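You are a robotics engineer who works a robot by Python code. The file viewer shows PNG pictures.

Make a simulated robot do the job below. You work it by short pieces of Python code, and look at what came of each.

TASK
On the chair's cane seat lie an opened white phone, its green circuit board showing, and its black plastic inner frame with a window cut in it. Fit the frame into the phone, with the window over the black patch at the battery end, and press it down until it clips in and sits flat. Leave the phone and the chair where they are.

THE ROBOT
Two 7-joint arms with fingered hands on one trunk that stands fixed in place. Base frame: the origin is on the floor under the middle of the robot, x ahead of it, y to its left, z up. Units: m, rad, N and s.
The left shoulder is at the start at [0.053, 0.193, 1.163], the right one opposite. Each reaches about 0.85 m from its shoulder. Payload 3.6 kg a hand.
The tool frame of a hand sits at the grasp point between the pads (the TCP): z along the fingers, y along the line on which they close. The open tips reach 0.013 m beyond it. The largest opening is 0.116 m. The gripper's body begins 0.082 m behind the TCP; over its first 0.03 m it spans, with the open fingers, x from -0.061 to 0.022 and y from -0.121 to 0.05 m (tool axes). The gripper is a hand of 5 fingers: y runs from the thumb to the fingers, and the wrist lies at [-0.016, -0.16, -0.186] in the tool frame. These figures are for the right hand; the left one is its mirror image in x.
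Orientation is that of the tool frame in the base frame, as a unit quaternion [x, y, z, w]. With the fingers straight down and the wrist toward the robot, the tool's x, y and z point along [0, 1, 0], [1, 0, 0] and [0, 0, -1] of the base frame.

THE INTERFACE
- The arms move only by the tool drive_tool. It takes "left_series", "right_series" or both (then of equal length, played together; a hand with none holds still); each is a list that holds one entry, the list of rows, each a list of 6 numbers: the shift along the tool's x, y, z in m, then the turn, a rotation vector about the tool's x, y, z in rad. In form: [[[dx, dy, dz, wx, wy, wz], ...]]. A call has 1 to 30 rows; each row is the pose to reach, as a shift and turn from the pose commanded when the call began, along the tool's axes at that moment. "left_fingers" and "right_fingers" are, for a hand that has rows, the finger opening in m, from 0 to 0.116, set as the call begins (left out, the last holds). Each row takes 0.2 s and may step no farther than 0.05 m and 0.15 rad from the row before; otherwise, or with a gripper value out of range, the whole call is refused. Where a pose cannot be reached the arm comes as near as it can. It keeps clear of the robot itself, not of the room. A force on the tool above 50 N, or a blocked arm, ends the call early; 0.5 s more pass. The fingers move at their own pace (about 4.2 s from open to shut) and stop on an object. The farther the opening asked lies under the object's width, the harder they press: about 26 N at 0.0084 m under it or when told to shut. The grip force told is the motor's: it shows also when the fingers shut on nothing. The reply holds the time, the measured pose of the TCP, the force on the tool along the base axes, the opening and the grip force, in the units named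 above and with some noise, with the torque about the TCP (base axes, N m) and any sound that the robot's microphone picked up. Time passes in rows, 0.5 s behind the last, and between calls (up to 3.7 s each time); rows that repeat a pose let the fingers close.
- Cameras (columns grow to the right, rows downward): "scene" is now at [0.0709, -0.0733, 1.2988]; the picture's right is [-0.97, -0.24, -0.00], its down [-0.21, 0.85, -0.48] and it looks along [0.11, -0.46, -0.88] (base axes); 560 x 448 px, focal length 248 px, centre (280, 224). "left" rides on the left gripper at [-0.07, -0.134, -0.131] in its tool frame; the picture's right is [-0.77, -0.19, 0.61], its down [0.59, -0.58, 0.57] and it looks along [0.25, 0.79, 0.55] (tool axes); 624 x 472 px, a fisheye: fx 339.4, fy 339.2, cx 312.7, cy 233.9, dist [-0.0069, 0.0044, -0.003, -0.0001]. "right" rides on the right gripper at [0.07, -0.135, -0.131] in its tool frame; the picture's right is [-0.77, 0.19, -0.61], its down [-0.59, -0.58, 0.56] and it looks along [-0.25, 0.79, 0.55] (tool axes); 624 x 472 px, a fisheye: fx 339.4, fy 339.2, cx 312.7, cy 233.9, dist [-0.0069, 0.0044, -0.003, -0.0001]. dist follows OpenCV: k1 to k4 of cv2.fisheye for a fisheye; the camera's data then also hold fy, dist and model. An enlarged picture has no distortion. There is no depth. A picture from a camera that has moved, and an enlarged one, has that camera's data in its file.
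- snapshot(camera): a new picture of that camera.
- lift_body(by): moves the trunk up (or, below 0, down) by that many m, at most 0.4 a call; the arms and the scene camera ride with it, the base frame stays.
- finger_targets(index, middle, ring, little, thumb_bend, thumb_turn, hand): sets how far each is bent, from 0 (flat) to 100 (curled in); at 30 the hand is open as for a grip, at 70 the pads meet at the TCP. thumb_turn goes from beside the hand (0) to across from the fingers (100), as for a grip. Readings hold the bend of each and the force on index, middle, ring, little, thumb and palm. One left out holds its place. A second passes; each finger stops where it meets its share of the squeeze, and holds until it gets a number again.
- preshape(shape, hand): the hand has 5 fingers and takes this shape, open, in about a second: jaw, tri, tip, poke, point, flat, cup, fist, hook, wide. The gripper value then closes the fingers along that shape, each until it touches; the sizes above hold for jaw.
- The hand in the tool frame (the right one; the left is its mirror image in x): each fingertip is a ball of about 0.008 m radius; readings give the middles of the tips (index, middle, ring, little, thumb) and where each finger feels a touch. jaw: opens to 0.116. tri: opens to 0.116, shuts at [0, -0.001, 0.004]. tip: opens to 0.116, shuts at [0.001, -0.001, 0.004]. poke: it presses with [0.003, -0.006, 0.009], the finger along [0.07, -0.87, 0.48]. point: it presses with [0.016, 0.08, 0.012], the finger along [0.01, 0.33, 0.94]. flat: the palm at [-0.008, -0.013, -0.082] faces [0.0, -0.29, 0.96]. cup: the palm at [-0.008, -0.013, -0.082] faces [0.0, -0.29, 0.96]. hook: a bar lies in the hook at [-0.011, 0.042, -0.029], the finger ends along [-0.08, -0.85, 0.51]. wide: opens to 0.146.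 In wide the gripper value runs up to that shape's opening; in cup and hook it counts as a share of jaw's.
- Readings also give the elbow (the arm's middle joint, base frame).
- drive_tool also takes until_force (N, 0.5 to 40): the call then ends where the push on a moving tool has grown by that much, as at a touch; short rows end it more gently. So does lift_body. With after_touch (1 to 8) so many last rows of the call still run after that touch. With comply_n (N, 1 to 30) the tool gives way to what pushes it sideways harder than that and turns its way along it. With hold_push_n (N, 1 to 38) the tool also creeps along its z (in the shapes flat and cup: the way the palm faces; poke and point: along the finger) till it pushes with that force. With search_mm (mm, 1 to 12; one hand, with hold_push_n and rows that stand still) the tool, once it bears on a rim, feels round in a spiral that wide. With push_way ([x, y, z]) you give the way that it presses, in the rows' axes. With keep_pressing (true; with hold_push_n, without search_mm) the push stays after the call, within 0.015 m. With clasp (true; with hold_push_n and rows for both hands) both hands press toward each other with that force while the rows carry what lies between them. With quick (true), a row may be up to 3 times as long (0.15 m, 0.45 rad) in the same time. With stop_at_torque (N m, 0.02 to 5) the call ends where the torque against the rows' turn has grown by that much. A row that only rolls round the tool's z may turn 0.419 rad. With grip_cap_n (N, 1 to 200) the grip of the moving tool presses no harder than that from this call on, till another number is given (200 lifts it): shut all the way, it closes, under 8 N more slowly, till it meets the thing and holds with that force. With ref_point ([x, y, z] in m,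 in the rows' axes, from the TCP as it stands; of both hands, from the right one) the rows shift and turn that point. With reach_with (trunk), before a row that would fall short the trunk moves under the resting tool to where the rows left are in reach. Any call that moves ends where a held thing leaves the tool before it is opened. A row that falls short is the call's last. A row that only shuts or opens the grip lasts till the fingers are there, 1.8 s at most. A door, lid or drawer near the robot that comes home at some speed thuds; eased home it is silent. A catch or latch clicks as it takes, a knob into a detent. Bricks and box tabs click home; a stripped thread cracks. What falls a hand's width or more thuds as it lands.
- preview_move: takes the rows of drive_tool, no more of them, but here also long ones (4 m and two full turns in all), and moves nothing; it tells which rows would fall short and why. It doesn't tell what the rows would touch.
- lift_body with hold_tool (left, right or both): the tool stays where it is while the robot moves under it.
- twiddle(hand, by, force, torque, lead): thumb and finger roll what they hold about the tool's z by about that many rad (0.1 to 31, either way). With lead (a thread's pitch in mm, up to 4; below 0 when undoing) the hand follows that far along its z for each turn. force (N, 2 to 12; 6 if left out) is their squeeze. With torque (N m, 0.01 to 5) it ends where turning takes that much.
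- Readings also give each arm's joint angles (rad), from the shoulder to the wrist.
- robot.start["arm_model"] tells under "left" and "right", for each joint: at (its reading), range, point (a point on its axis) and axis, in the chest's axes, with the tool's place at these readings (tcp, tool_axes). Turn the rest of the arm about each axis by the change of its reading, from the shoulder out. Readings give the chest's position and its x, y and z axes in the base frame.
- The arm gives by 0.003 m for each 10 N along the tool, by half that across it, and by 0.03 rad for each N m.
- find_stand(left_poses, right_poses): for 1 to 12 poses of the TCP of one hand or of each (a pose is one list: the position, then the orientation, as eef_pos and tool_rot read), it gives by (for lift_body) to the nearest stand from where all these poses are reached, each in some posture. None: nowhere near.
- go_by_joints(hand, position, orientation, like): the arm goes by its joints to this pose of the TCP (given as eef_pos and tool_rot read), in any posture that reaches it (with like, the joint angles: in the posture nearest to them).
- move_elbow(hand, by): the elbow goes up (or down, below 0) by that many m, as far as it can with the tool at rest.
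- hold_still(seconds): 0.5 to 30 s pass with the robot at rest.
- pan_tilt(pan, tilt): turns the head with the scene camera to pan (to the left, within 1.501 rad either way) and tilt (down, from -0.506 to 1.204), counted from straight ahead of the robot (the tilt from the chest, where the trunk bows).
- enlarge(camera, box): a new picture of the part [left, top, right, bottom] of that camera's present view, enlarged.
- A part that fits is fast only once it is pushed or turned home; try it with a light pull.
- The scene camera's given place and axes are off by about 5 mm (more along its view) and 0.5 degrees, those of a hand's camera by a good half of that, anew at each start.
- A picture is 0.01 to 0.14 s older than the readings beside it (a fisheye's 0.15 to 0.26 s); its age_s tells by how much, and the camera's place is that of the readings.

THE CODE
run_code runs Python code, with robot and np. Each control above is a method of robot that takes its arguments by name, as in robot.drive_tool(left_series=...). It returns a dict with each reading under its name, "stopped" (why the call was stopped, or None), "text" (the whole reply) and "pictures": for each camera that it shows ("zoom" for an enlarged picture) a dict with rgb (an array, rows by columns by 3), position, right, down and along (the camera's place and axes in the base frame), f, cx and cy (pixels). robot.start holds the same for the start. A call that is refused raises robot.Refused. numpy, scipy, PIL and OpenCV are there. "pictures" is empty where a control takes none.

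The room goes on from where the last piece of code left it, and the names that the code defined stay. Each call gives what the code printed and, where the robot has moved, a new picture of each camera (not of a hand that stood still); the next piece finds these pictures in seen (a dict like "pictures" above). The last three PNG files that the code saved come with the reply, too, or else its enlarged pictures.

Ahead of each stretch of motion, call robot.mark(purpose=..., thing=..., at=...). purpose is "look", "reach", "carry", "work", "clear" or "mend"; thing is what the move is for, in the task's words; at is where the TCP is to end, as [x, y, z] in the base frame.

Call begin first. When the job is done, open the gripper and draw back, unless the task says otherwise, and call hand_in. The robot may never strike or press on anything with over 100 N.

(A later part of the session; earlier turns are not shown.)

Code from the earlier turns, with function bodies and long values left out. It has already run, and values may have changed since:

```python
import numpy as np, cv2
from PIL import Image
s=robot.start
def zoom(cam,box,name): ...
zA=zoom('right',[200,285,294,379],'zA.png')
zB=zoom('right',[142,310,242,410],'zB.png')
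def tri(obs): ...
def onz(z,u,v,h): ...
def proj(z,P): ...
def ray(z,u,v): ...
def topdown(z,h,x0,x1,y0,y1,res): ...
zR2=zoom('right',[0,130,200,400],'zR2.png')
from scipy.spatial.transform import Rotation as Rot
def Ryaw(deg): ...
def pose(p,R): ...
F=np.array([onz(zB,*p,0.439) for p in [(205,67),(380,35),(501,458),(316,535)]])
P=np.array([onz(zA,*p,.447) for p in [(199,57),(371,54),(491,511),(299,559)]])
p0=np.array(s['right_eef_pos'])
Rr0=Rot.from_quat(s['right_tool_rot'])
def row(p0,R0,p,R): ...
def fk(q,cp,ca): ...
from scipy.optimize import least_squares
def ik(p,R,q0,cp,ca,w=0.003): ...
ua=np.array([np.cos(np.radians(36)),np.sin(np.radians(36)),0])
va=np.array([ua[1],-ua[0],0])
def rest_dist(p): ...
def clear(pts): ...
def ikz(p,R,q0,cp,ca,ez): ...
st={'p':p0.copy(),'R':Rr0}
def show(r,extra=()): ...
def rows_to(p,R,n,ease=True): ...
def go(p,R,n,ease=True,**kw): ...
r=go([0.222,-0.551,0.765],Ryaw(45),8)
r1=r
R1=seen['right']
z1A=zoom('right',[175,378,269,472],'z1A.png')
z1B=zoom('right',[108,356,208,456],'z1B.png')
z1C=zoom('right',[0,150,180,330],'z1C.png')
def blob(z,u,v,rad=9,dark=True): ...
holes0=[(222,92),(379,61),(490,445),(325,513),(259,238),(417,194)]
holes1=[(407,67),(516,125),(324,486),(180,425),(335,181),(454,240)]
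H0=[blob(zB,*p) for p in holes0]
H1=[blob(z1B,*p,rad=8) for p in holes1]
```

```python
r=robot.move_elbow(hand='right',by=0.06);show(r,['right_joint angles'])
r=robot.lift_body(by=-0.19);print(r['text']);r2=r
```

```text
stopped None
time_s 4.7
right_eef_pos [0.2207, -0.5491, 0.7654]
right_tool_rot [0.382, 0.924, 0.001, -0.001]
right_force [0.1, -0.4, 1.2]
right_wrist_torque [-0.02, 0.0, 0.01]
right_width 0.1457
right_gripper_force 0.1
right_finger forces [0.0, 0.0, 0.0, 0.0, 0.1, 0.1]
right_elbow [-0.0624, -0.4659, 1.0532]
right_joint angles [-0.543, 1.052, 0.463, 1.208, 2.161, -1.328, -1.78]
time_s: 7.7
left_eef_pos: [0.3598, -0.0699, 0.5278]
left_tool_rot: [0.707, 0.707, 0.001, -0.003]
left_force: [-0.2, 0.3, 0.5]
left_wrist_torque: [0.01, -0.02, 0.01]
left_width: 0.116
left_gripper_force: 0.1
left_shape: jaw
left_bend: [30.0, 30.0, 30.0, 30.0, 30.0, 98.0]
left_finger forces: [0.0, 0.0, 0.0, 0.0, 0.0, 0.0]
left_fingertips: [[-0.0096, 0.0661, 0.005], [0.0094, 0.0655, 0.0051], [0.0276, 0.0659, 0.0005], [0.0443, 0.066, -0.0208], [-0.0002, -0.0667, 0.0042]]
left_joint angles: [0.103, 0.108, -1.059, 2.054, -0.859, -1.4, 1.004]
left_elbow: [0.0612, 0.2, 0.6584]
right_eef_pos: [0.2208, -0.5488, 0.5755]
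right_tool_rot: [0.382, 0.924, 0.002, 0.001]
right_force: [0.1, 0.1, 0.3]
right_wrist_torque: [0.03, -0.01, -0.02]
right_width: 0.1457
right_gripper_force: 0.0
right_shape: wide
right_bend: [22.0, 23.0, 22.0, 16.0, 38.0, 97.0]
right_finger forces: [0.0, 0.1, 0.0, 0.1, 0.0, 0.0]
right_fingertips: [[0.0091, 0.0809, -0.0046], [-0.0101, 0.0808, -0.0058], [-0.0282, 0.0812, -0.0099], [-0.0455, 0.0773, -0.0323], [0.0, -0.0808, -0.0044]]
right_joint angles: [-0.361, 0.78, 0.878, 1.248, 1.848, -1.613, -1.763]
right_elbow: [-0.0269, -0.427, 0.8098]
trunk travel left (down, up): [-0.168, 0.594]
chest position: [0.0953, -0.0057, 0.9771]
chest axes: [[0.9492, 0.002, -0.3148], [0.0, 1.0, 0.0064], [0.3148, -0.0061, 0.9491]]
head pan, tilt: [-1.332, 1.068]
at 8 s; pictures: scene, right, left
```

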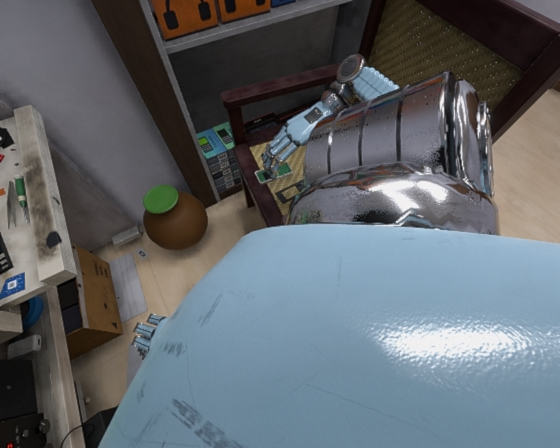

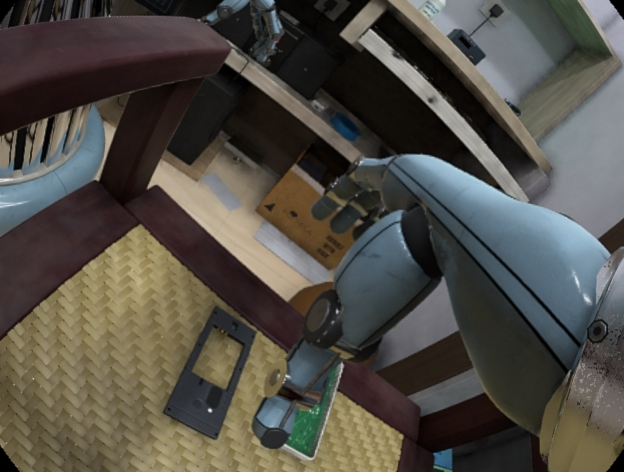

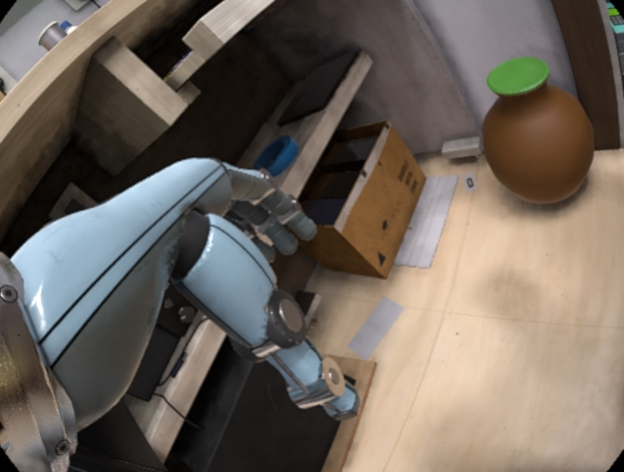

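```python
R2=seen['right']
z2B=zoom('right',[138,298,286,446],'z2B.png')
z2A=zoom('right',[245,350,365,470],'z2A.png')
z2S=zoom('scene',[240,150,330,222],'z2S.png')
cp2=np.array(r2['chest position']);ca2=np.array(r2['chest axes'])
q2=np.array(r2['right_joint angles'])
for d in [0.04,0.06,.08,.1]:
  c=cp2+np.array([0.33*d,0,-d]);cax=(Rot.from_euler('y',1.1*d).as_matrix()@ca2.T).T
  for p,y in [([0.222,-0.551,0.444],45),([0.304,-0.606,0.445],37.4)]:
    q=ik(np.array(p),Ryaw(y),q2,c,cax);t,_,pts=fk(q,c,cax);print(d,y,q.round(2),round(np.linalg.norm(t-p),4),pts[3].round(3),round(clear(pts),3))
```

```text
z2B.png 1000.5 687.5 -191.9 (624, 624, 3)
z2A.png 1256.0 347.4 -448.0 (624, 624, 3)
z2S.png 1540.5 248.9 460.4 (448, 560, 3)
0.04 45 [-0.15  0.78  0.76  0.85  1.77 -1.59 -2.06] 0.0001 [ 0.032 -0.424  0.743] 0.094
0.04 37.4 [ 0.25  1.01  0.69  0.24  1.66 -1.56 -2.18] 0.002 [ 0.154 -0.461  0.772] 0.159
0.06 45 [-0.2   0.77  0.8   0.95  1.8  -1.6  -2.01] 0.0 [ 0.021 -0.423  0.731] 0.085
0.06 37.4 [ 0.12  0.97  0.73  0.5   1.73 -1.56 -2.03] 0.0002 [ 0.121 -0.457  0.744] 0.127
0.08 45 [-0.24  0.77  0.83  1.03  1.83 -1.61 -1.96] 0.0 [ 0.013 -0.422  0.719] 0.076
0.08 37.4 [ 0.03  0.95  0.77  0.66  1.78 -1.56 -1.94] 0.0001 [ 0.102 -0.456  0.726] 0.107
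0.1 45 [-0.28  0.76  0.87  1.1   1.86 -1.62 -1.92] 0.0 [ 0.006 -0.421  0.708] 0.068
0.1 37.4 [-0.03  0.94  0.81  0.77  1.82 -1.57 -1.87] 0.0001 [ 0.088 -0.456  0.711] 0.091
at 8 s; pictures: z2B.png, z2A.png, z2S.png
```

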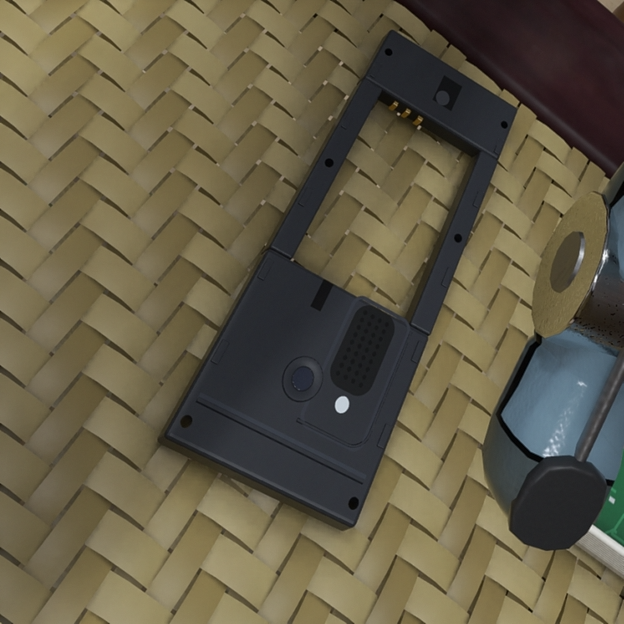

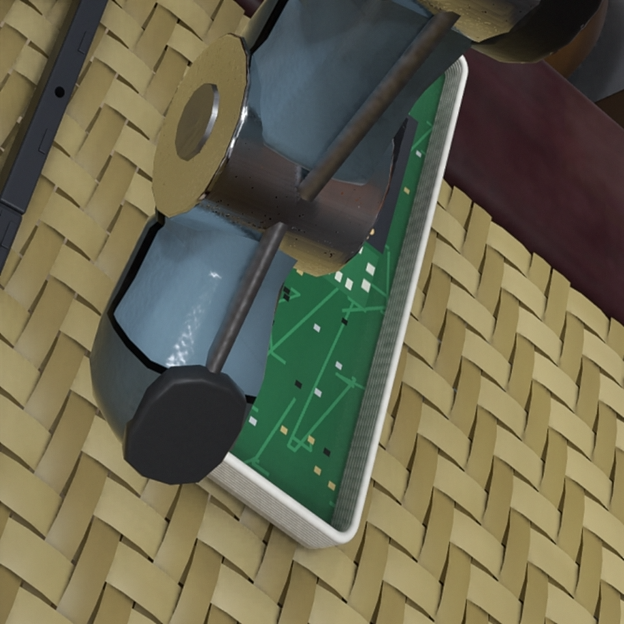

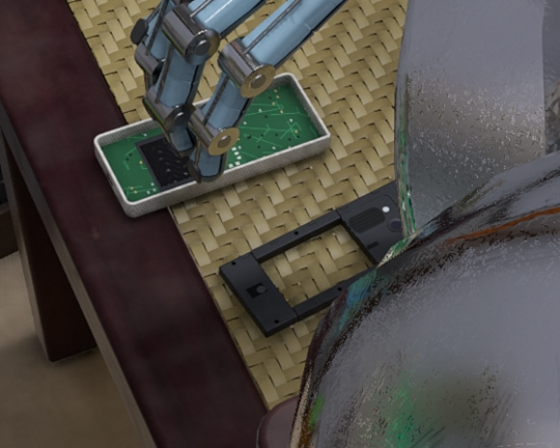

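```python
r=robot.lift_body(by=-0.07);show(r,['right_joint angles','chest position','chest axes']);r3=r
def armclear(r):
    t,_,pts=fk(r['right_joint angles'],np.array(r['chest position']),r['chest axes']);return round(clear(pts),3)
print(armclear(r))
def zoom_at(cam,pts,name,margin=10,minsize=None):
    z=robot.snapshot(camera=cam)['pictures'][cam]
    uv=proj(z,np.array(pts));c=(uv.max(0)+uv.min(0))/2;h=(uv.max(0)-uv.min(0)).max()/2+margin
    if minsize:h=max(h,minsize/2)
    Hh,Ww=z['rgb'].shape[:2]
    hx=h if cam!='scene' else h*1.25
    c=np.clip(c,[hx,h],[Ww-hx,Hh-h])
    return zoom(cam,[int(c[0]-hx),int(c[1]-h),int(c[0]+hx),int(c[1]+h)],name)
z3B=zoom_at('right',F-[0,0,.003],'z3B.png')
z3A=zoom_at('right',P-[0,0,.003],'z3A.png')
z3S=zoom_at('scene',np.vstack([P,F]),'z3S.png',margin=2)
```

```text
stopped None
time_s 9.1
right_eef_pos [0.2214, -0.5499, 0.5045]
right_tool_rot [0.382, 0.924, 0.003, 0.0]
right_force [-0.7, -0.9, 0.3]
right_wrist_torque [0.02, -0.04, 0.0]
right_width 0.1457
right_gripper_force 0.1
right_finger forces [0.0, 0.0, 0.1, 0.1, 0.0, 0.0]
right_elbow [-0.006, -0.4103, 0.7284]
right_joint angles [-0.276, 0.705, 1.018, 1.253, 1.78, -1.712, -1.787]
chest position [0.1251, -0.0057, 0.9061]
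chest axes [[0.9104, 0.0027, -0.4138], [0.0, 1.0, 0.0065], [0.4138, -0.0059, 0.9103]]
0.099
z3B.png 932.4 547.6 -74.7 (624, 624, 3)
z3A.png 1000.5 168.1 -198.6 (624, 624, 3)
z3S.png 1607.5 172.9 577.9 (448, 560, 3)
at 9 s; pictures: scene, right, left, z3B.png, z3A.png, z3S.png
```

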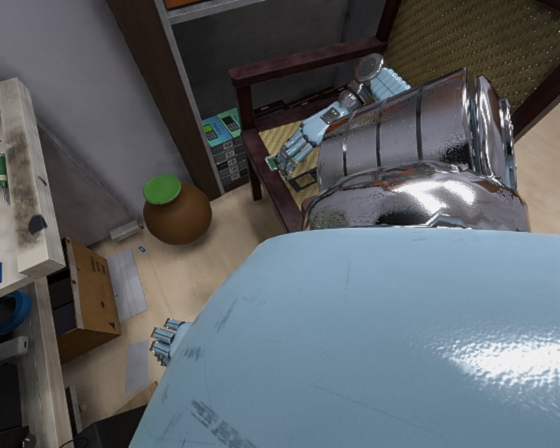

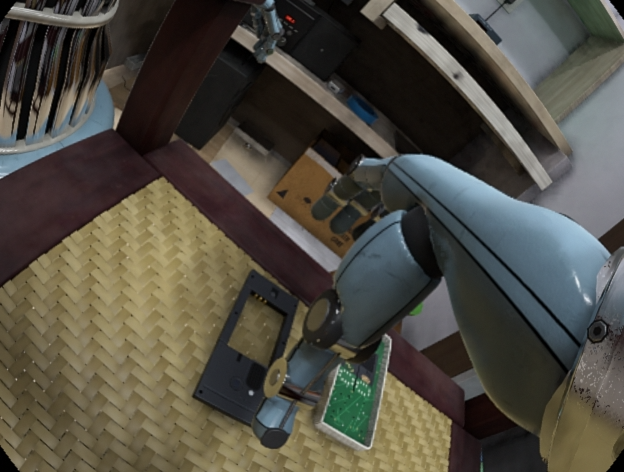

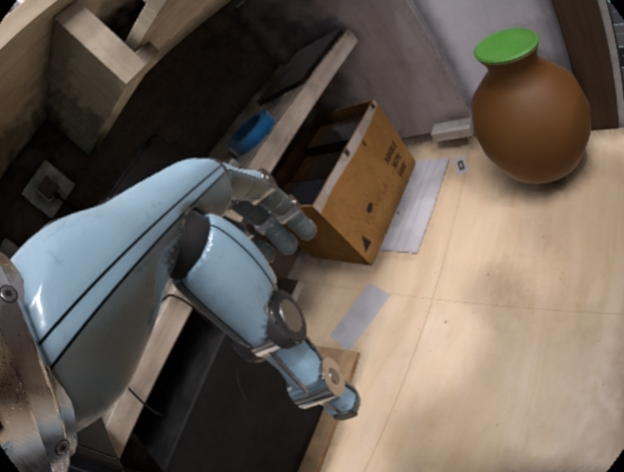

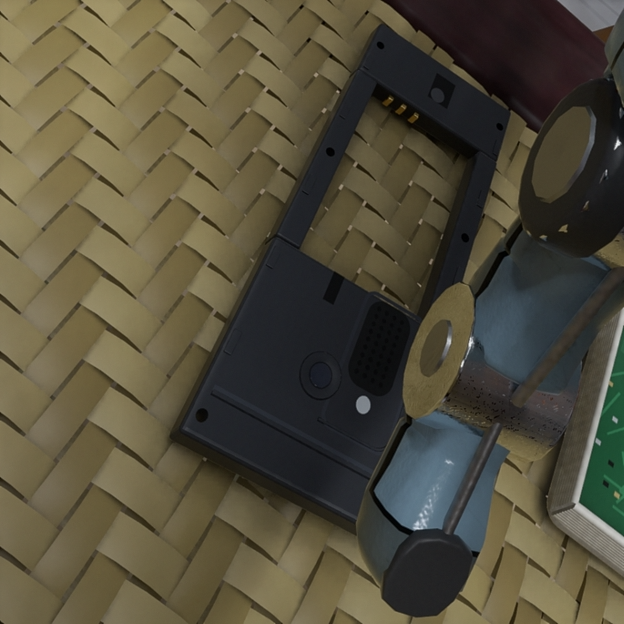

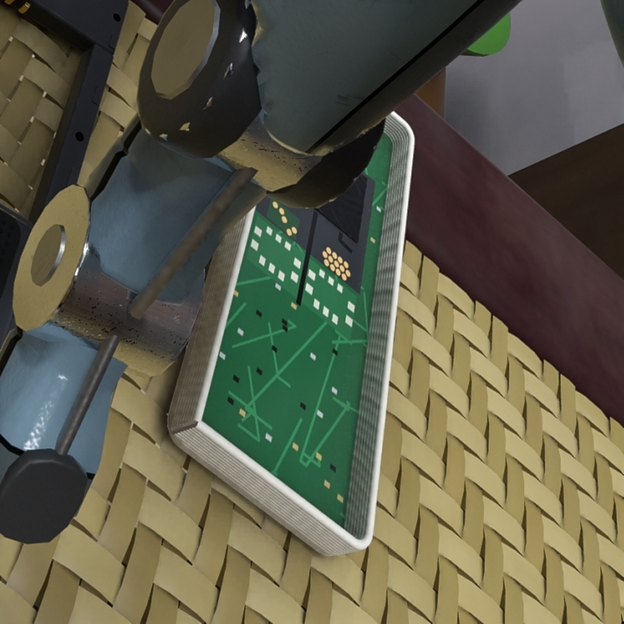

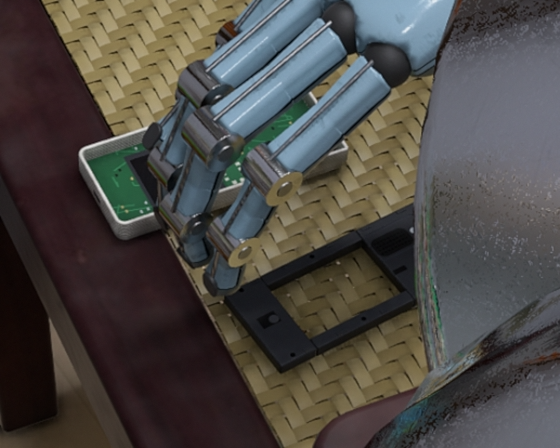

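```python
obs=[] # (view, name, u, v)
def add(z,names,pts,**kw):
    for n,p in zip(names,pts):
        if p is None: continue
        u,v=blob(z,*p,**kw)
        if np.hypot(u-p[0],v-p[1])>3: print('moved',n,p,u,v)
        obs.append((z,n,u,v))
hn=['h%d'%i for i in range(6)]
add(zB,hn,holes0);add(z1B,hn,holes1,rad=8)
add(z2B,hn,[(388,52),(504,125),(354,503),(186,421),(329,162),(458,238)],rad=9)
add(z3B,hn,[(380,45),(499,126),None,(202,415),(330,152),(464,237)],rad=9)
for z,p in [(zB,(428,396)),(z1B,(323,401)),(z2B,(342,404)),(z3B,(363,405))]: add(z,['led'],[p],rad=13,dark=False)
bn=['b%d'%i for i in range(14)]
add(zA,bn,[(378,209),(306,138),(334,351),(372,380),(299,423),(294,459),(367,487),(404,391),(401,424),(393,471),(416,460),(432,475),(448,476),(335,489)],rad=6,dark=False)
add(z1A,bn,[(445,243),(436,151),(330,321),(338,368),(262,352),(236,376),(266,448),(353,398),(330,422),(293,454),(317,463),(319,486),(330,497),(243,428)],rad=6,dark=False)
add(z2A,bn,[(407,190),None,None,(317,327),None,None,(252,421),(339,365),(318,392),(284,430),(311,440),(317,470),(331,485),None],rad=6,dark=False)
add(z3A,bn,[(373,240),None,(294,306),(312,356),(240,332),(223,356),(268,438),(335,391),(320,414),(295,447),(319,457),(327,484),(340,498),(243,413)],rad=6,dark=False)
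def corr(z,m):
    C=np.stack([z['right'],z['down'],z['along']],1)
    U,_,Vt=np.linalg.svd(C);C=U@Vt
    C2=C@Rot.from_rotvec(m[3:]).as_matrix()
    o=dict(z);o['position']=z['position']+C@m[:3];o['right'],o['down'],o['along']=C2.T
    return o
def BA(obs,sig=0.3):
    names=sorted({o[1] for o in obs});ix={n:i for i,n in enumerate(names)}
    X0=np.array([tri([(z,u,v) for z,n,u,v in obs if n==k])[0] for k in names])
    def f(x):
        m=x[:6];X=x[6:].reshape(-1,3);cache={};res=[]
        for z,n,u,v in obs:
            if id(z) not in cache: cache[id(z)]=corr(z,m)
            res+=list((proj(cache[id(z)],X[ix[n]])-[u,v])/sig)
        return np.r_[res,m[:3]/0.003,m[3:]/0.005]
    so=least_squares(f,np.r_[np.zeros(6),X0.ravel()],x_scale=0.001,loss='soft_l1')
    cov=np.linalg.inv(so.jac.T@so.jac)
    return so.x[:6],dict(zip(names,so.x[6:].reshape(-1,3))),so.fun[:-6].reshape(-1,2)*sig,np.sqrt(np.diag(cov))
m,X,res,sd=BA(obs)
print(m,sd[:9],'rms',res.std());
for k,v in X.items():print(k,v)
for z,nm in [(zB,'0B'),(zA,'0A'),(z1B,'1B'),(z1A,'1A'),(z2B,'2B'),(z2A,'2A'),(z3B,'3B'),(z3A,'3A')]:
    print(nm,res[[o[0] is z for o in obs]].mean(0))
for rr,z in [(s,zB),(r1,z1B),(r2,z2B),(r3,z3B)]:
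    Rq=Rot.from_quat(rr['right_tool_rot']);print(Rq.inv().apply(z['position']-rr['right_eef_pos']),Rq.inv().apply(z['along']),Rq.inv().apply(z['right']))
```

```text
moved b5 (223, 356) 218.50924528301888 354.61349056603774
[0.0004 0.0057 0.007  0.0024 0.0021 0.0056] [0.0028 0.0029 0.0027 0.0039 0.0035 0.0035 0.0009 0.0009 0.0047] rms 1.0827660940211488
b0 [ 0.3334 -0.6132  0.4376]
b1 [ 0.3397 -0.5878  0.4379]
b10 [ 0.2793 -0.6464  0.4365]
b11 [ 0.2782 -0.6518  0.4364]
b12 [ 0.2802 -0.6557  0.4364]
b13 [ 0.2626 -0.6299  0.4365]
b2 [ 0.2925 -0.6169  0.4371]
b3 [ 0.2912 -0.6287  0.437 ]
b4 [ 0.2719 -0.6156  0.4368]
b5 [ 0.2636 -0.6177  0.4365]
b6 [ 0.267  -0.637   0.4365]
b7 [ 0.2932 -0.6376  0.4369]
b8 [ 0.2853 -0.6396  0.4367]
b9 [ 0.2736 -0.6418  0.4365]
h0 [ 0.2439 -0.5038  0.4395]
h1 [ 0.274  -0.5339  0.4394]
h2 [ 0.2003 -0.6072  0.4392]
h3 [ 0.1705 -0.5772  0.4386]
h4 [ 0.2169 -0.5312  0.4393]
h5 [ 0.2466 -0.5609  0.439 ]
led [ 0.2036 -0.5874  0.4388]
0B [ 0.1793 -0.6218]
0A [-0.0792  0.163 ]
1B [-0.1522 -0.1888]
1A [ 0.0486 -0.119 ]
2B [-0.3484  2.7951]
2A [0.4592 3.3884]
3B [-0.0542 -0.165 ]
3A [ 0.0803 -0.4098]
[ 0.0694 -0.1339 -0.1314] [-0.2456  0.7943  0.5556] [-0.7688  0.1895 -0.6107]
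[ 0.0676 -0.135  -0.1325] [-0.246   0.7936  0.5564] [-0.7708  0.1878 -0.6088]
[ 0.0689 -0.134  -0.1322] [-0.2475  0.7939  0.5553] [-0.7696  0.1872 -0.6105]
[ 0.0706 -0.1339 -0.1328] [-0.2503  0.7945  0.5532] [-0.7683  0.1846 -0.6127]
at 9 s; pictures: none, as the robot has not moved
```

```python
for i in range(4):
    rr=robot.enlarge(camera='right',box=[160,260,340,440]);z=rr['pictures']['zoom'];print(z['position'],z['along'],rr.get('time_s'),rr.get('right_eef_pos'),blob(z,*proj(corr(z,m),X['led']),rad=13,dark=False))
obs=[o for o in obs if not(o[0] is z3A and o[1]=='b5')]
def vkey(z): return tuple(np.round(z['position'],4))
def BA2(obs,sig=0.3,sp=0.0005,sr=0.001,level=[]):
    names=sorted({o[1] for o in obs});ix={n:i for i,n in enumerate(names)}
    vk=sorted({vkey(o[0]) for o in obs});vi={k:i for i,k in enumerate(vk)};nv=len(vk)
    X0=np.array([tri([(z,u,v) for z,n,u,v in obs if n==k])[0] for k in names])
    groups={}
    for z,n,u,v in obs: groups.setdefault(id(z),[z,[],[]]);groups[id(z)][1].append(ix[n]);groups[id(z)][2].append([u,v])
    def f(x):
        m=x[:6];V=x[6:6+6*nv].reshape(-1,6);X=x[6+6*nv:].reshape(-1,3);res=[]
        for z,ii,uv in groups.values():
            res.append(((proj(corr(z,m+V[vi[vkey(z)]]),X[ii])-uv)/sig).ravel())
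        lv=[]
        for grp in level:
            zz=X[[ix[n] for n in grp],2];lv+=list((zz-zz.mean())/0.0001)
        return np.r_[np.concatenate(res),m[:3]/0.003,m[3:]/0.005,(V/([sp]*3+[sr]*3)).ravel(),lv]
    so=least_squares(f,np.r_[np.zeros(6+6*nv),X0.ravel()],x_scale=0.001)
    cov=np.linalg.inv(so.jac.T@so.jac)
    return so.x[:6],dict(zip(vk,so.x[6:6+6*nv].reshape(-1,6))),dict(zip(names,so.x[6+6*nv:].reshape(-1,3))),so.fun[:2*len(obs)]*sig,np.sqrt(np.diag(cov))
m,V,X,res,sd=BA2(obs,level=[['h0','h1'],['h2','h3'],['h4','h5']])
print(m,sd[:6],sd[-3:],res.std());print(V)
for k,v in X.items():print(k,v)
```

```text
[ 0.0765 -0.5956  0.6367] [ 0.7395  0.3889 -0.5494] None None (np.float64(346.42055008151976), np.float64(398.56340114836604))
[ 0.0765 -0.5956  0.6367] [ 0.7395  0.3889 -0.5494] None None (np.float64(346.41845941297544), np.float64(398.5643415005498))
[ 0.0765 -0.5956  0.6367] [ 0.7395  0.3889 -0.5494] None None (np.float64(346.4121670777365), np.float64(398.5608028579708))
[ 0.0765 -0.5956  0.6367] [ 0.7395  0.3889 -0.5494] None None (np.float64(346.42391254394636), np.float64(398.5688492382638))
[0.0032 0.0014 0.0022 0.0023 0.0018 0.0041] [0.0021 0.0019 0.0019 0.0033 0.0031 0.0031] [0.0011 0.0009 0.0031] 0.09366754141700902
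{(np.float64(0.0261), np.float64(-0.4785), np.float64(0.8463)): array([ 0.    ,  0.0001, -0.    , -0.0012,  0.001 ,  0.0009]), (np.float64(0.0765), np.float64(-0.5956), np.float64(0.6367)): array([ 0.0003, -0.0002,  0.0004,  0.    , -0.0015, -0.0005]), (np.float64(0.077), np.float64(-0.5966), np.float64(0.8975)): array([-0.0001, -0.0004,  0.0002,  0.0002,  0.    ,  0.0002]), (np.float64(0.077), np.float64(-0.5954), np.float64(0.7071)): array([-0.0001,  0.0005, -0.0005,  0.0011,  0.0005, -0.0004])}
b0 [ 0.3321 -0.6125  0.4445]
b1 [ 0.3383 -0.5871  0.4449]
b10 [ 0.278  -0.6457  0.4434]
b11 [ 0.2769 -0.6512  0.4432]
b12 [ 0.279  -0.6551  0.4432]
b13 [ 0.2613 -0.6292  0.4434]
b2 [ 0.2911 -0.6162  0.444 ]
b3 [ 0.29   -0.628   0.4437]
b4 [ 0.2705 -0.6148  0.4437]
b5 [ 0.2624 -0.6171  0.4432]
b6 [ 0.2658 -0.6364  0.4433]
b7 [ 0.292  -0.6369  0.4437]
b8 [ 0.284  -0.639   0.4435]
b9 [ 0.2723 -0.6412  0.4433]
h0 [ 0.2426 -0.5031  0.446 ]
h1 [ 0.2727 -0.5332  0.4459]
h2 [ 0.1992 -0.6068  0.4451]
h3 [ 0.1692 -0.5766  0.4451]
h4 [ 0.2156 -0.5305  0.4457]
h5 [ 0.2453 -0.5602  0.4457]
led [ 0.2024 -0.5868  0.4453]
at 9 s; pictures: 041_zoom.png, 042_zoom.png, 043_zoom.png
```

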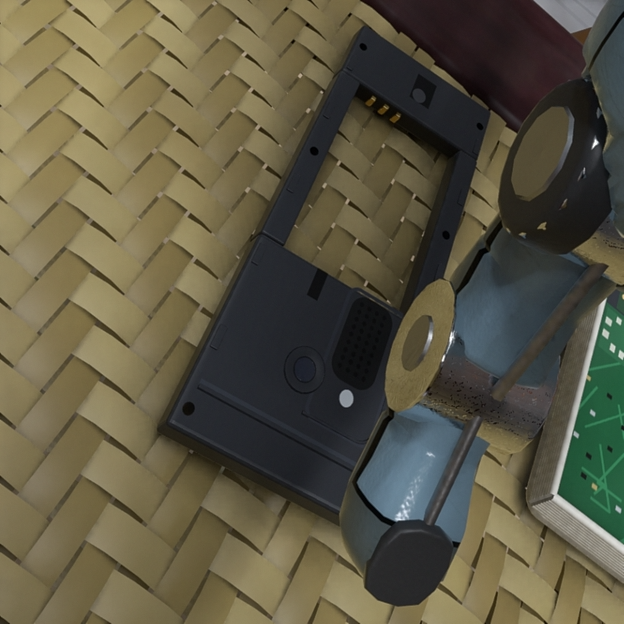

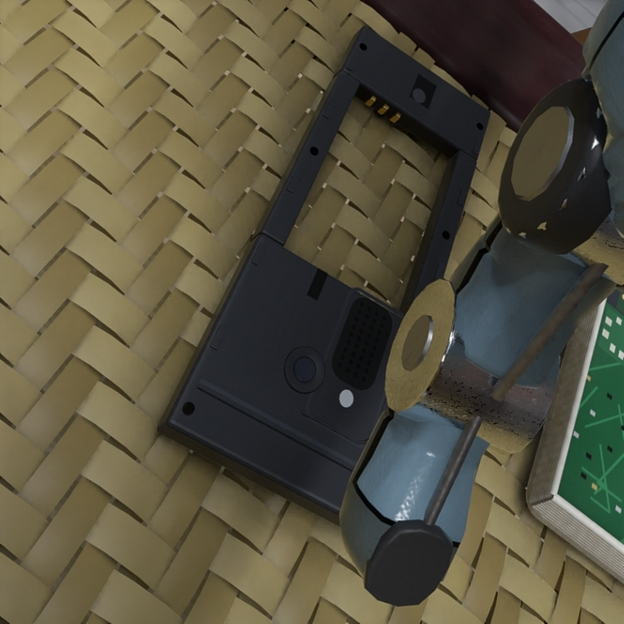

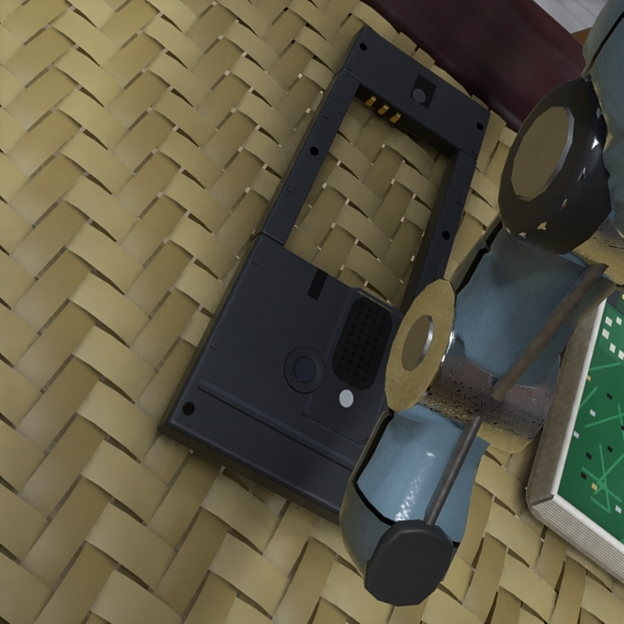

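```python
def cz(z): return corr(z,m+V[vkey(z)])
from scipy.ndimage import map_coordinates,gaussian_filter1d
def samp(z,Pts):
    uv=proj(z,Pts);return np.stack([map_coordinates(z['rgb'][...,c].astype(float),[uv[...,1]-.5,uv[...,0]-.5],order=1,cval=np.nan) for c in range(3)],-1)
Hs=np.array([X['h%d'%i] for i in range(4)]);Fo=Hs.mean(0)
fa=(Hs[0]+Hs[1]-Hs[2]-Hs[3]);fa/=np.linalg.norm(fa);fb=(Hs[0]+Hs[3]-Hs[1]-Hs[2]);fb-=fa*(fb@fa);fb/=np.linalg.norm(fb);fn=np.cross(fa,fb)
FA=np.stack([fa,fb,fn],1);print(Fo,FA,np.degrees(np.arctan2(fa[1],fa[0])))
Fm={k:FA.T@(X[k]-Fo) for k in hn+['led']};print({k:(v*1000).round(2) for k,v in Fm.items()})
def rect(z,O,A,h,ar=(-.07,.07),br=(-.035,.035),res=0.00012,gam=1):
    aa=np.arange(*ar,res);bb=np.arange(br[1],br[0],-res);Aa,Bb=np.meshgrid(aa,bb)
    Pts=O+np.stack([Aa,Bb,np.full_like(Aa,h)],-1)@A.T
    return (255*(np.nan_to_num(samp(z,Pts))/255)**gam).astype(np.uint8)
# seat height by photo-consistency
for h in np.arange(-0.010,-0.002,0.0005):
    I=[rect(cz(z),Fo,FA,h,(-.04,.04),(.035,.055),0.0003).mean(2) for z in (zB,z1B,z3B)]
    ok=(I[0]>0)&(I[1]>0)&(I[2]>0)
    print(round(h,4),np.corrcoef([i[ok] for i in I])[np.triu_indices(3,1)])
ims=[rect(cz(z),Fo,FA,0,res=0.00016,gam=.55) for z in (zB,z1B,z2B,z3B)]
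Image.fromarray(np.vstack([np.hstack(ims[:2]),np.hstack(ims[2:])])).save('rf.png')
def edge(z,O,A,h,axis,c0,span,w=0.005,fn_=lambda c:c[...,0]-c[...,2]):
    t=np.arange(c0-w,c0+w,0.00002);out=[]
    ss=np.linspace(*span,40);T,S_=np.meshgrid(t,ss)
    L=np.stack([T,S_,np.full_like(T,h)] if axis==0 else [S_,T,np.full_like(T,h)],-1)
    pr=np.nanmean(fn_(samp(z,O+L@A.T)),0);g=gaussian_filter1d(pr,4,order=1)*np.sign(c0)
    return t[np.nanargmax(g)]
for z in (zB,z1B,z2B,z3B):
    c=cz(z);print('cam',FA.T@(c['position']-Fo),[round(1000*edge(c,Fo,FA,0,*a),2) for a in [(0,.058,(-.018,.018)),(0,-.058,(-.005,.018)),(1,.024,(-.045,-.025)),(1,-.024,(-.045,-.025)),(1,.024,(.04,.05)),(1,-.024,(.04,.05))]])
```

```text
[ 0.2209 -0.5549  0.4455] [[ 0.7068 -0.7074 -0.0058]
 [ 0.7074  0.7068 -0.0056]
 [ 0.0081 -0.0001  1.    ]] 45.02290939241906
{'h0': array([52.01, 21.3 ,  0.  ]), 'h1': array([ 51.91, -21.3 ,  -0.  ]), 'h2': array([-52.03, -21.31,   0.  ]), 'h3': array([-51.9 ,  21.31,  -0.  ]), 'h4': array([13.51, 21.04,  0.05]), 'h5': array([ 13.45, -21.  ,   0.02]), 'led': array([-35.68,  -9.4 ,   0.09])}
-0.01 [0.8042 0.1624 0.263 ]
-0.0095 [0.8302 0.2311 0.3079]
-0.009 [0.8592 0.331  0.3811]
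-0.0085 [0.8879 0.4618 0.4877]
-0.008 [0.9092 0.6096 0.6173]
-0.0075 [0.9164 0.7288 0.7322]
-0.007 [0.9049 0.7603 0.7752]
-0.0065 [0.871  0.6857 0.7223]
-0.006 [0.8211 0.5503 0.6058]
-0.0055 [0.7627 0.4168 0.4886]
-0.005 [0.7062 0.3124 0.3986]
-0.0045 [0.6577 0.2403 0.3347]
-0.004 [0.6205 0.1926 0.2921]
-0.0035 [0.5951 0.1614 0.2628]
-0.003 [0.5757 0.1375 0.241 ]
-0.0025 [0.5596 0.1169 0.2209]
cam [-0.0822  0.1879  0.4014] [np.float64(59.64), np.float64(-56.02), np.float64(24.32), np.float64(-23.58), np.float64(24.3), np.float64(-23.54)]
cam [-0.1256  0.0687  0.453 ] [np.float64(59.6), np.float64(-56.08), np.float64(24.12), np.float64(-23.76), np.float64(24.06), np.float64(-23.72)]
cam [-0.1274  0.0693  0.2625] [np.float64(59.34), np.float64(-56.18), np.float64(24.16), np.float64(-23.68), np.float64(24.2), np.float64(-23.56)]
cam [-0.1273  0.0693  0.1922] [np.float64(59.32), np.float64(-56.34), np.float64(24.24), np.float64(-19.0), np.float64(24.12), np.float64(-23.66)]
at 9 s; pictures: rf.png
```

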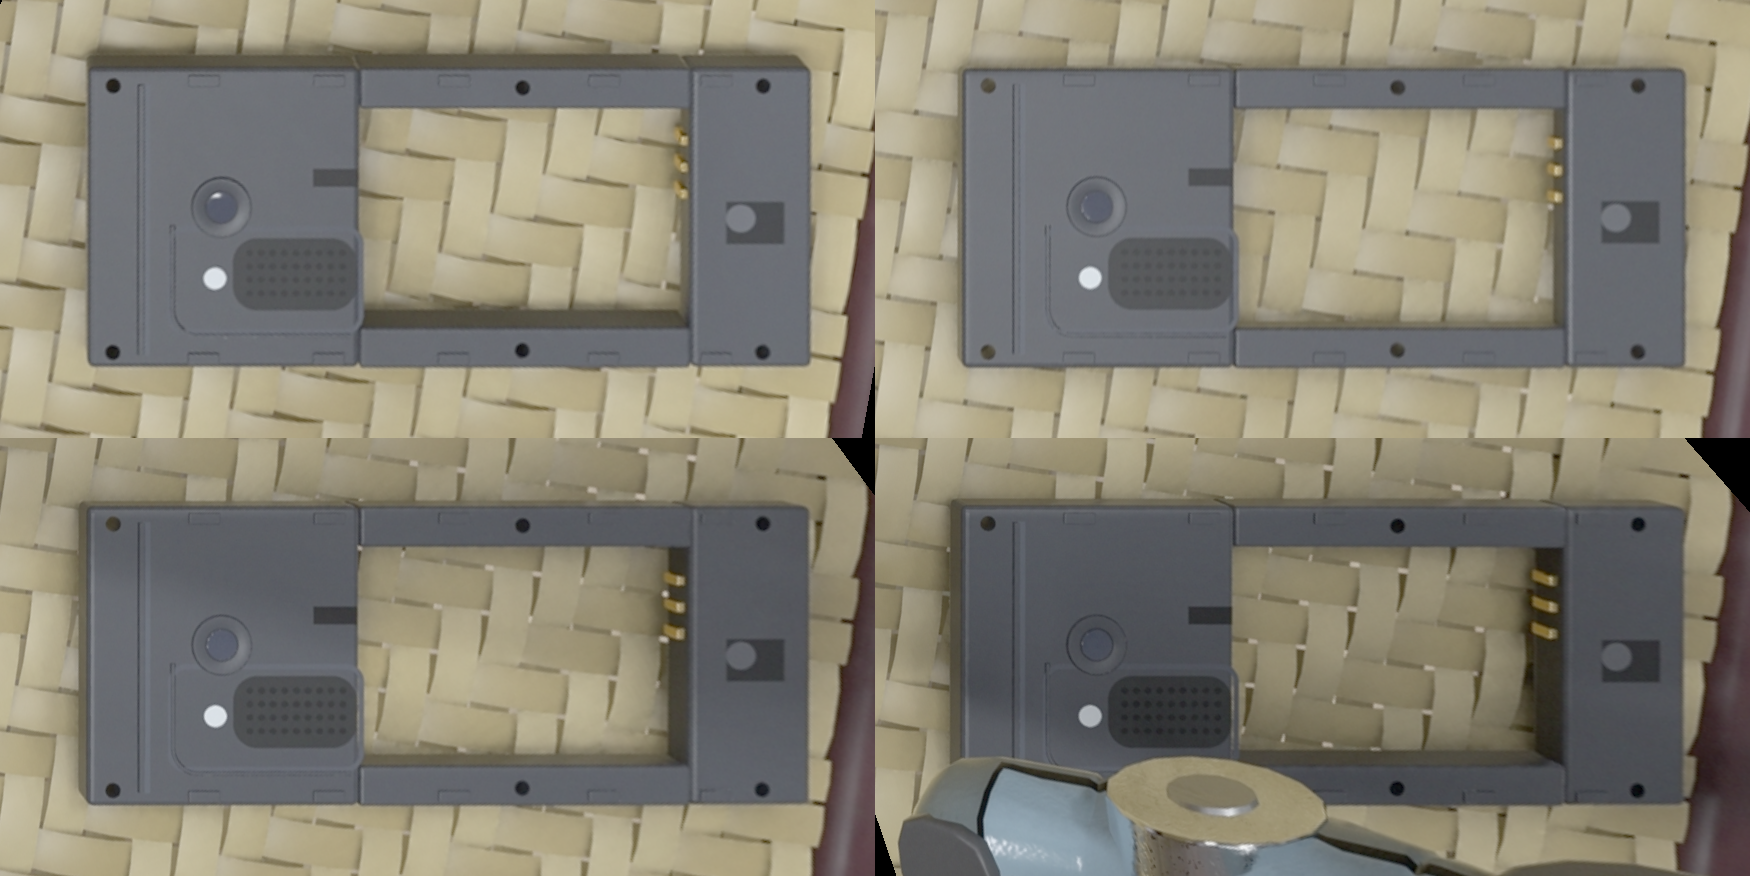

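```python
Bp=np.array([X[k] for k in bn]);bc=Bp.mean(0);_,_,Vt=np.linalg.svd(Bp-bc);pn=Vt[2]*np.sign(Vt[2][2]);print(pn,(Bp-bc)@pn*1000)
a=np.radians(37.4);pa=np.array([np.cos(a),np.sin(a),0]);pa-=pn*(pa@pn);pa/=np.linalg.norm(pa);PA=np.stack([pa,np.cross(pn,pa),pn],1)
Po=np.array([0.3015,-0.607,0.444]);Po-=pn*((Po-bc)@pn);print(Po)
ims=[rect(cz(z),Po,PA,0.0085,res=0.00016,gam=.8) for z in (zA,z1A,z2A,z3A)]
Image.fromarray(np.vstack([np.hstack(ims[:2]),np.hstack(ims[2:])])).save('rp.png')
```

```text
[-0.0148 -0.0113  0.9998] [-0.0591  0.0061  0.094   0.0192  0.0986 -0.2355  0.0245  0.0183 -0.0138
  0.0157  0.0116 -0.0258 -0.0348  0.081 ]
[ 0.3015 -0.607   0.4441]
at 9 s; pictures: rp.png
```

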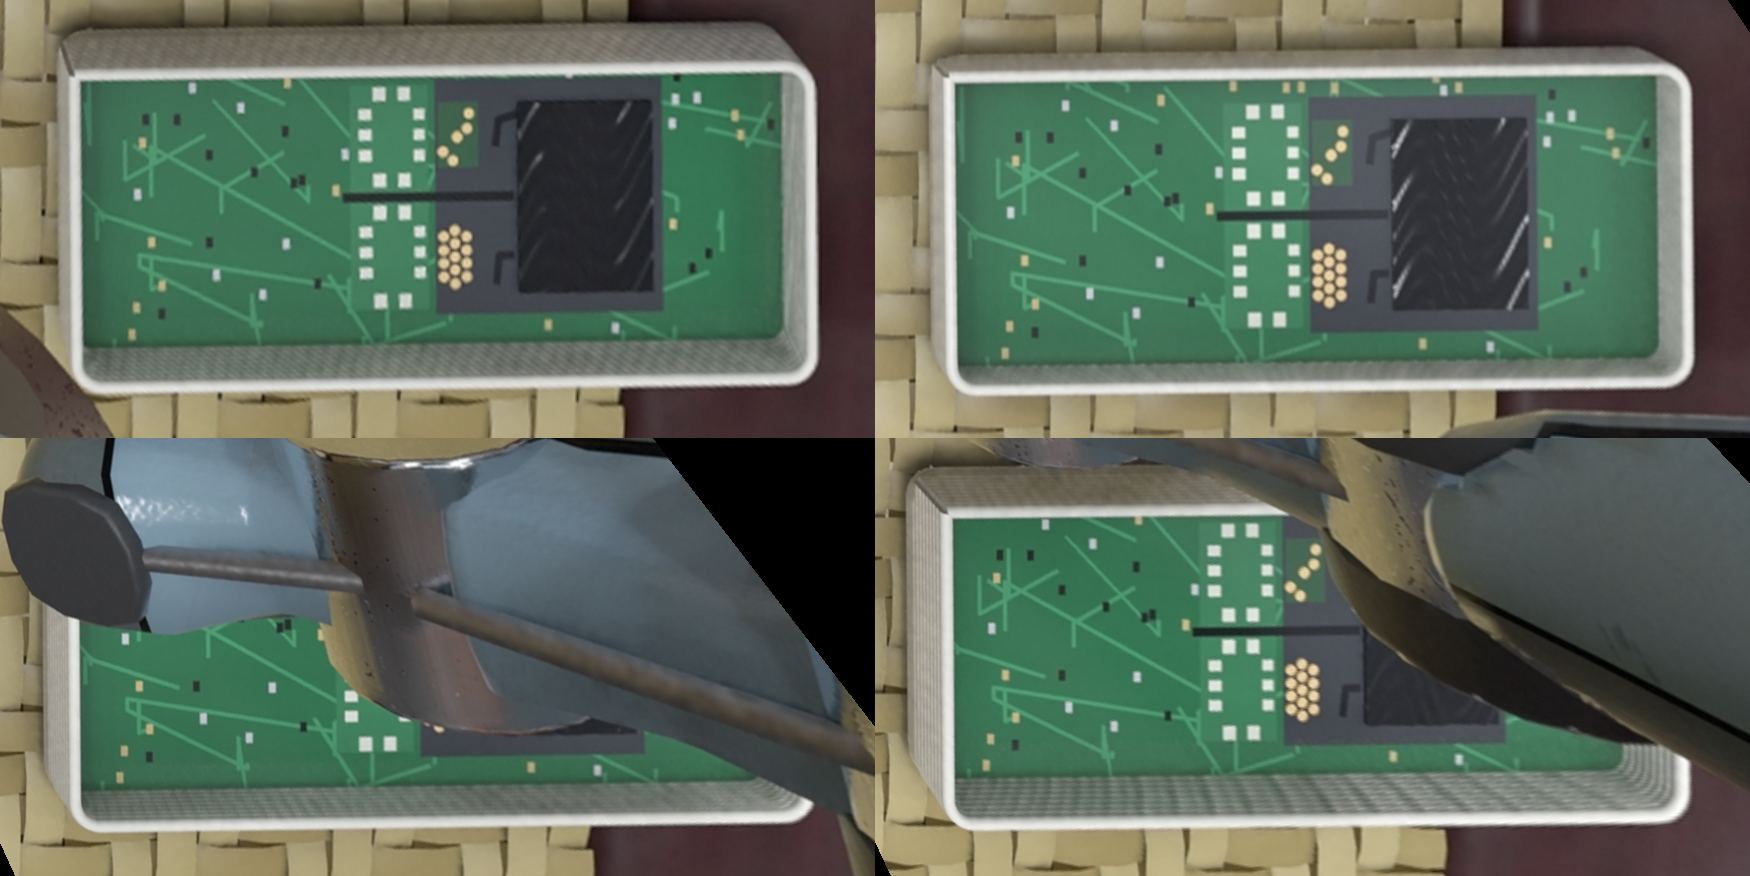

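```python
import matplotlib
```

```text
Traceback (most recent call last):
  File "code18", line 2, in <module>
    import matplotlib
ModuleNotFoundError: No module named 'matplotlib'
at 9 s; pictures: none, as the robot has not moved
```

```python
def mkA(deg,pn):
    a=np.radians(deg);pa=np.array([np.cos(a),np.sin(a),0]);pa-=pn*(pa@pn);pa/=np.linalg.norm(pa);return np.stack([pa,np.cross(pn,pa),pn],1)
PA=mkA(38.15,pn)
def prof(z,O,A,h,axis,c0,span,w=0.003):
    t=np.arange(c0-w,c0+w,0.00002)
    ss=np.linspace(*span,60);T,S_=np.meshgrid(t,ss)
    L=np.stack([T,S_,np.full_like(T,h)] if axis==0 else [S_,T,np.full_like(T,h)],-1)
    return t,np.nanmedian(samp(z,O+L@A.T),0)
def band(z,O,A,h,axis,c0,span):
    t,p=prof(z,O,A,h,axis,c0,span);p=p[:,2];g=gaussian_filter1d(p,4,order=1);k=np.argmax(gaussian_filter1d(p,20))
    i=max(k-70,0)+np.argmax(g[max(k-70,0):k]);j=k+np.argmin(g[k:k+70]);return round(float(t[i]*1000),2),round(float(t[j]*1000),2)
segs={'near':(0,-.058,(-.018,-.002)),'far':(0,.06,(-.019,-.016)),'far2':(0,.06,(-.015,.015)),'L1':(1,.0235,(-.05,-.03)),'L2':(1,.0235,(.03,.05)),'R1':(1,-.026,(-.05,-.03)),'R2':(1,-.026,(.03,.05))}
for h in (0.008,0.0085,0.009):
  print(h)
  for z in (zA,z1A,z2A,z3A):
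    out={}
    for k,a in segs.items():
        try: out[k]=band(cz(z),Po,PA,h,*a)
        except Exception as e: out[k]=None
    print(out)
```

```text
0.008
{'near': (-58.72, -57.0), 'far': (59.14, 60.84), 'far2': (59.24, 60.84), 'L1': (22.58, 24.32), 'L2': (22.54, 24.28), 'R1': (-27.58, -25.8), 'R2': (-27.6, -25.8)}
{'near': (-58.8, -57.04), 'far': (59.16, 60.9), 'far2': (59.28, 60.98), 'L1': (22.4, 24.14), 'L2': (22.3, 24.0), 'R1': (-27.72, -26.12), 'R2': (-27.86, -26.16)}
{'near': (-58.92, -57.18), 'far': None, 'far2': (62.16, 63.0), 'L1': (22.9, 24.82), 'L2': (26.36, 26.48), 'R1': (-27.64, -25.78), 'R2': (-27.56, -25.76)}
{'near': (-59.14, -57.28), 'far': (58.26, 59.92), 'far2': (62.6, 63.0), 'L1': (22.58, 24.4), 'L2': (25.26, 26.26), 'R1': (-27.5, -25.54), 'R2': (-27.7, -25.64)}
0.0085
{'near': (-58.82, -57.1), 'far': (58.9, 60.58), 'far2': (58.96, 60.58), 'L1': (22.9, 24.62), 'L2': (22.84, 24.58), 'R1': (-27.2, -25.42), 'R2': (-27.24, -25.42)}
{'near': (-58.92, -57.16), 'far': (58.92, 60.66), 'far2': (59.02, 60.74), 'L1': (22.54, 24.26), 'L2': (22.42, 24.12), 'R1': (-27.54, -25.94), 'R2': (-27.66, -25.98)}
{'near': (-59.12, -57.38), 'far': None, 'far2': (61.86, 62.82), 'L1': (22.58, 24.5), 'L2': (26.14, 26.48), 'R1': (-27.3, -25.46), 'R2': (-27.22, -25.44)}
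{'near': (-59.44, -57.56), 'far': (57.72, 59.98), 'far2': (62.18, 63.0), 'L1': (22.92, 24.7), 'L2': (25.58, 26.48), 'R1': (-27.06, -25.08), 'R2': (-27.24, -25.18)}
0.009
{'near': (-58.92, -57.18), 'far': (58.64, 60.34), 'far2': (58.72, 60.34), 'L1': (23.2, 24.94), 'L2': (23.16, 24.9), 'R1': (-26.84, -25.04), 'R2': (-26.86, -25.06)}
{'near': (-59.02, -57.28), 'far': (58.66, 60.42), 'far2': (58.78, 60.48), 'L1': (22.66, 24.4), 'L2': (22.58, 24.28), 'R1': (-27.36, -25.74), 'R2': (-27.48, -25.8)}
{'near': (-59.34, -57.6), 'far': None, 'far2': (61.36, 62.32), 'L1': (23.38, 24.72), 'L2': (26.28, 26.48), 'R1': (-26.96, -25.14), 'R2': (-26.9, -25.1)}
{'near': (-59.7, -57.84), 'far': (57.2, 59.38), 'far2': (62.32, 63.0), 'L1': (23.24, 25.0), 'L2': (25.92, 26.48), 'R1': (-26.6, -24.62), 'R2': (-26.76, -24.76)}
at 9 s; pictures: none, as the robot has not moved
```

```python
Pc=Po+PA@[0.00115,-0.00187,0];PA=mkA(38.1,pn)
Pm={k:PA.T@(X[k]-Pc) for k in bn}
Fc=Fo+fa*0.00185;Fm={k:FA.T@(X[k]-Fc) for k in hn+['led']}
print(Pc,Fc)
robot.mark(purpose='reach',thing='black inner frame',at=[0.2222,-0.5536,0.45])
r=robot.move_elbow(hand='right',by=0.045);show(r)
st['p']=(np.array(r['right_eef_pos'])+r3['right_eef_pos'])/2;st['R']=Rot.from_quat([r['right_tool_rot'],r3['right_tool_rot']]).mean()
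r=go([0.2222,-0.5536,0.462],Ryaw(45),5,right_fingers=0.125);show(r,['right_fingertips']);r4=r;print(armclear(r))
FC=np.array([Fc+FA@[a,b,0] for a in(-.058,.058) for b in(-.024,.024)])
z4B=zoom_at('right',FC,'z4B.png',margin=15)
z4A=zoom('right',[290,280,450,440],'z4A.png')
z4S=zoom_at('scene',FC,'z4S.png',margin=4)
```

```text
[ 0.3036 -0.6078  0.4442] [ 0.2222 -0.5536  0.4455]
stopped None
time_s 10.0
right_eef_pos [0.2214, -0.5494, 0.5048]
right_tool_rot [0.382, 0.924, 0.002, -0.001]
right_force [-0.7, -0.4, 0.0]
right_wrist_torque [0.02, 0.0, -0.04]
right_width 0.1457
right_gripper_force 0.1
right_finger forces [0.0, 0.0, 0.1, 0.1, 0.0, 0.0]
right_elbow [-0.0256, -0.4303, 0.7764]
stopped None
time_s 11.6
right_eef_pos [0.2216, -0.553, 0.464]
right_tool_rot [0.383, 0.924, 0.0, 0.001]
right_force [-0.2, -0.7, -0.2]
right_wrist_torque [0.03, -0.03, 0.01]
right_width 0.125
right_gripper_force 0.0
right_finger forces [0.0, 0.1, 0.0, 0.1, 0.1, 0.0]
right_elbow [-0.0033, -0.4317, 0.757]
right_fingertips [[0.0091, 0.0696, 0.002], [-0.0099, 0.0698, 0.0019], [-0.0277, 0.0715, -0.0033], [-0.0438, 0.0702, -0.0231], [0.0005, -0.0703, 0.0015]]
  * right joints allow a turn about the tool's z of [1.047, -1.571]
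0.105
z4B.png 861.1 410.1 42.5 (624, 624, 3)
z4A.png 1021.7 96.6 -140.3 (624, 624, 3)
z4S.png 2236.3 27.1 653.0 (448, 560, 3)
at 12 s; pictures: scene, right, z4B.png, z4A.png, z4S.png
```

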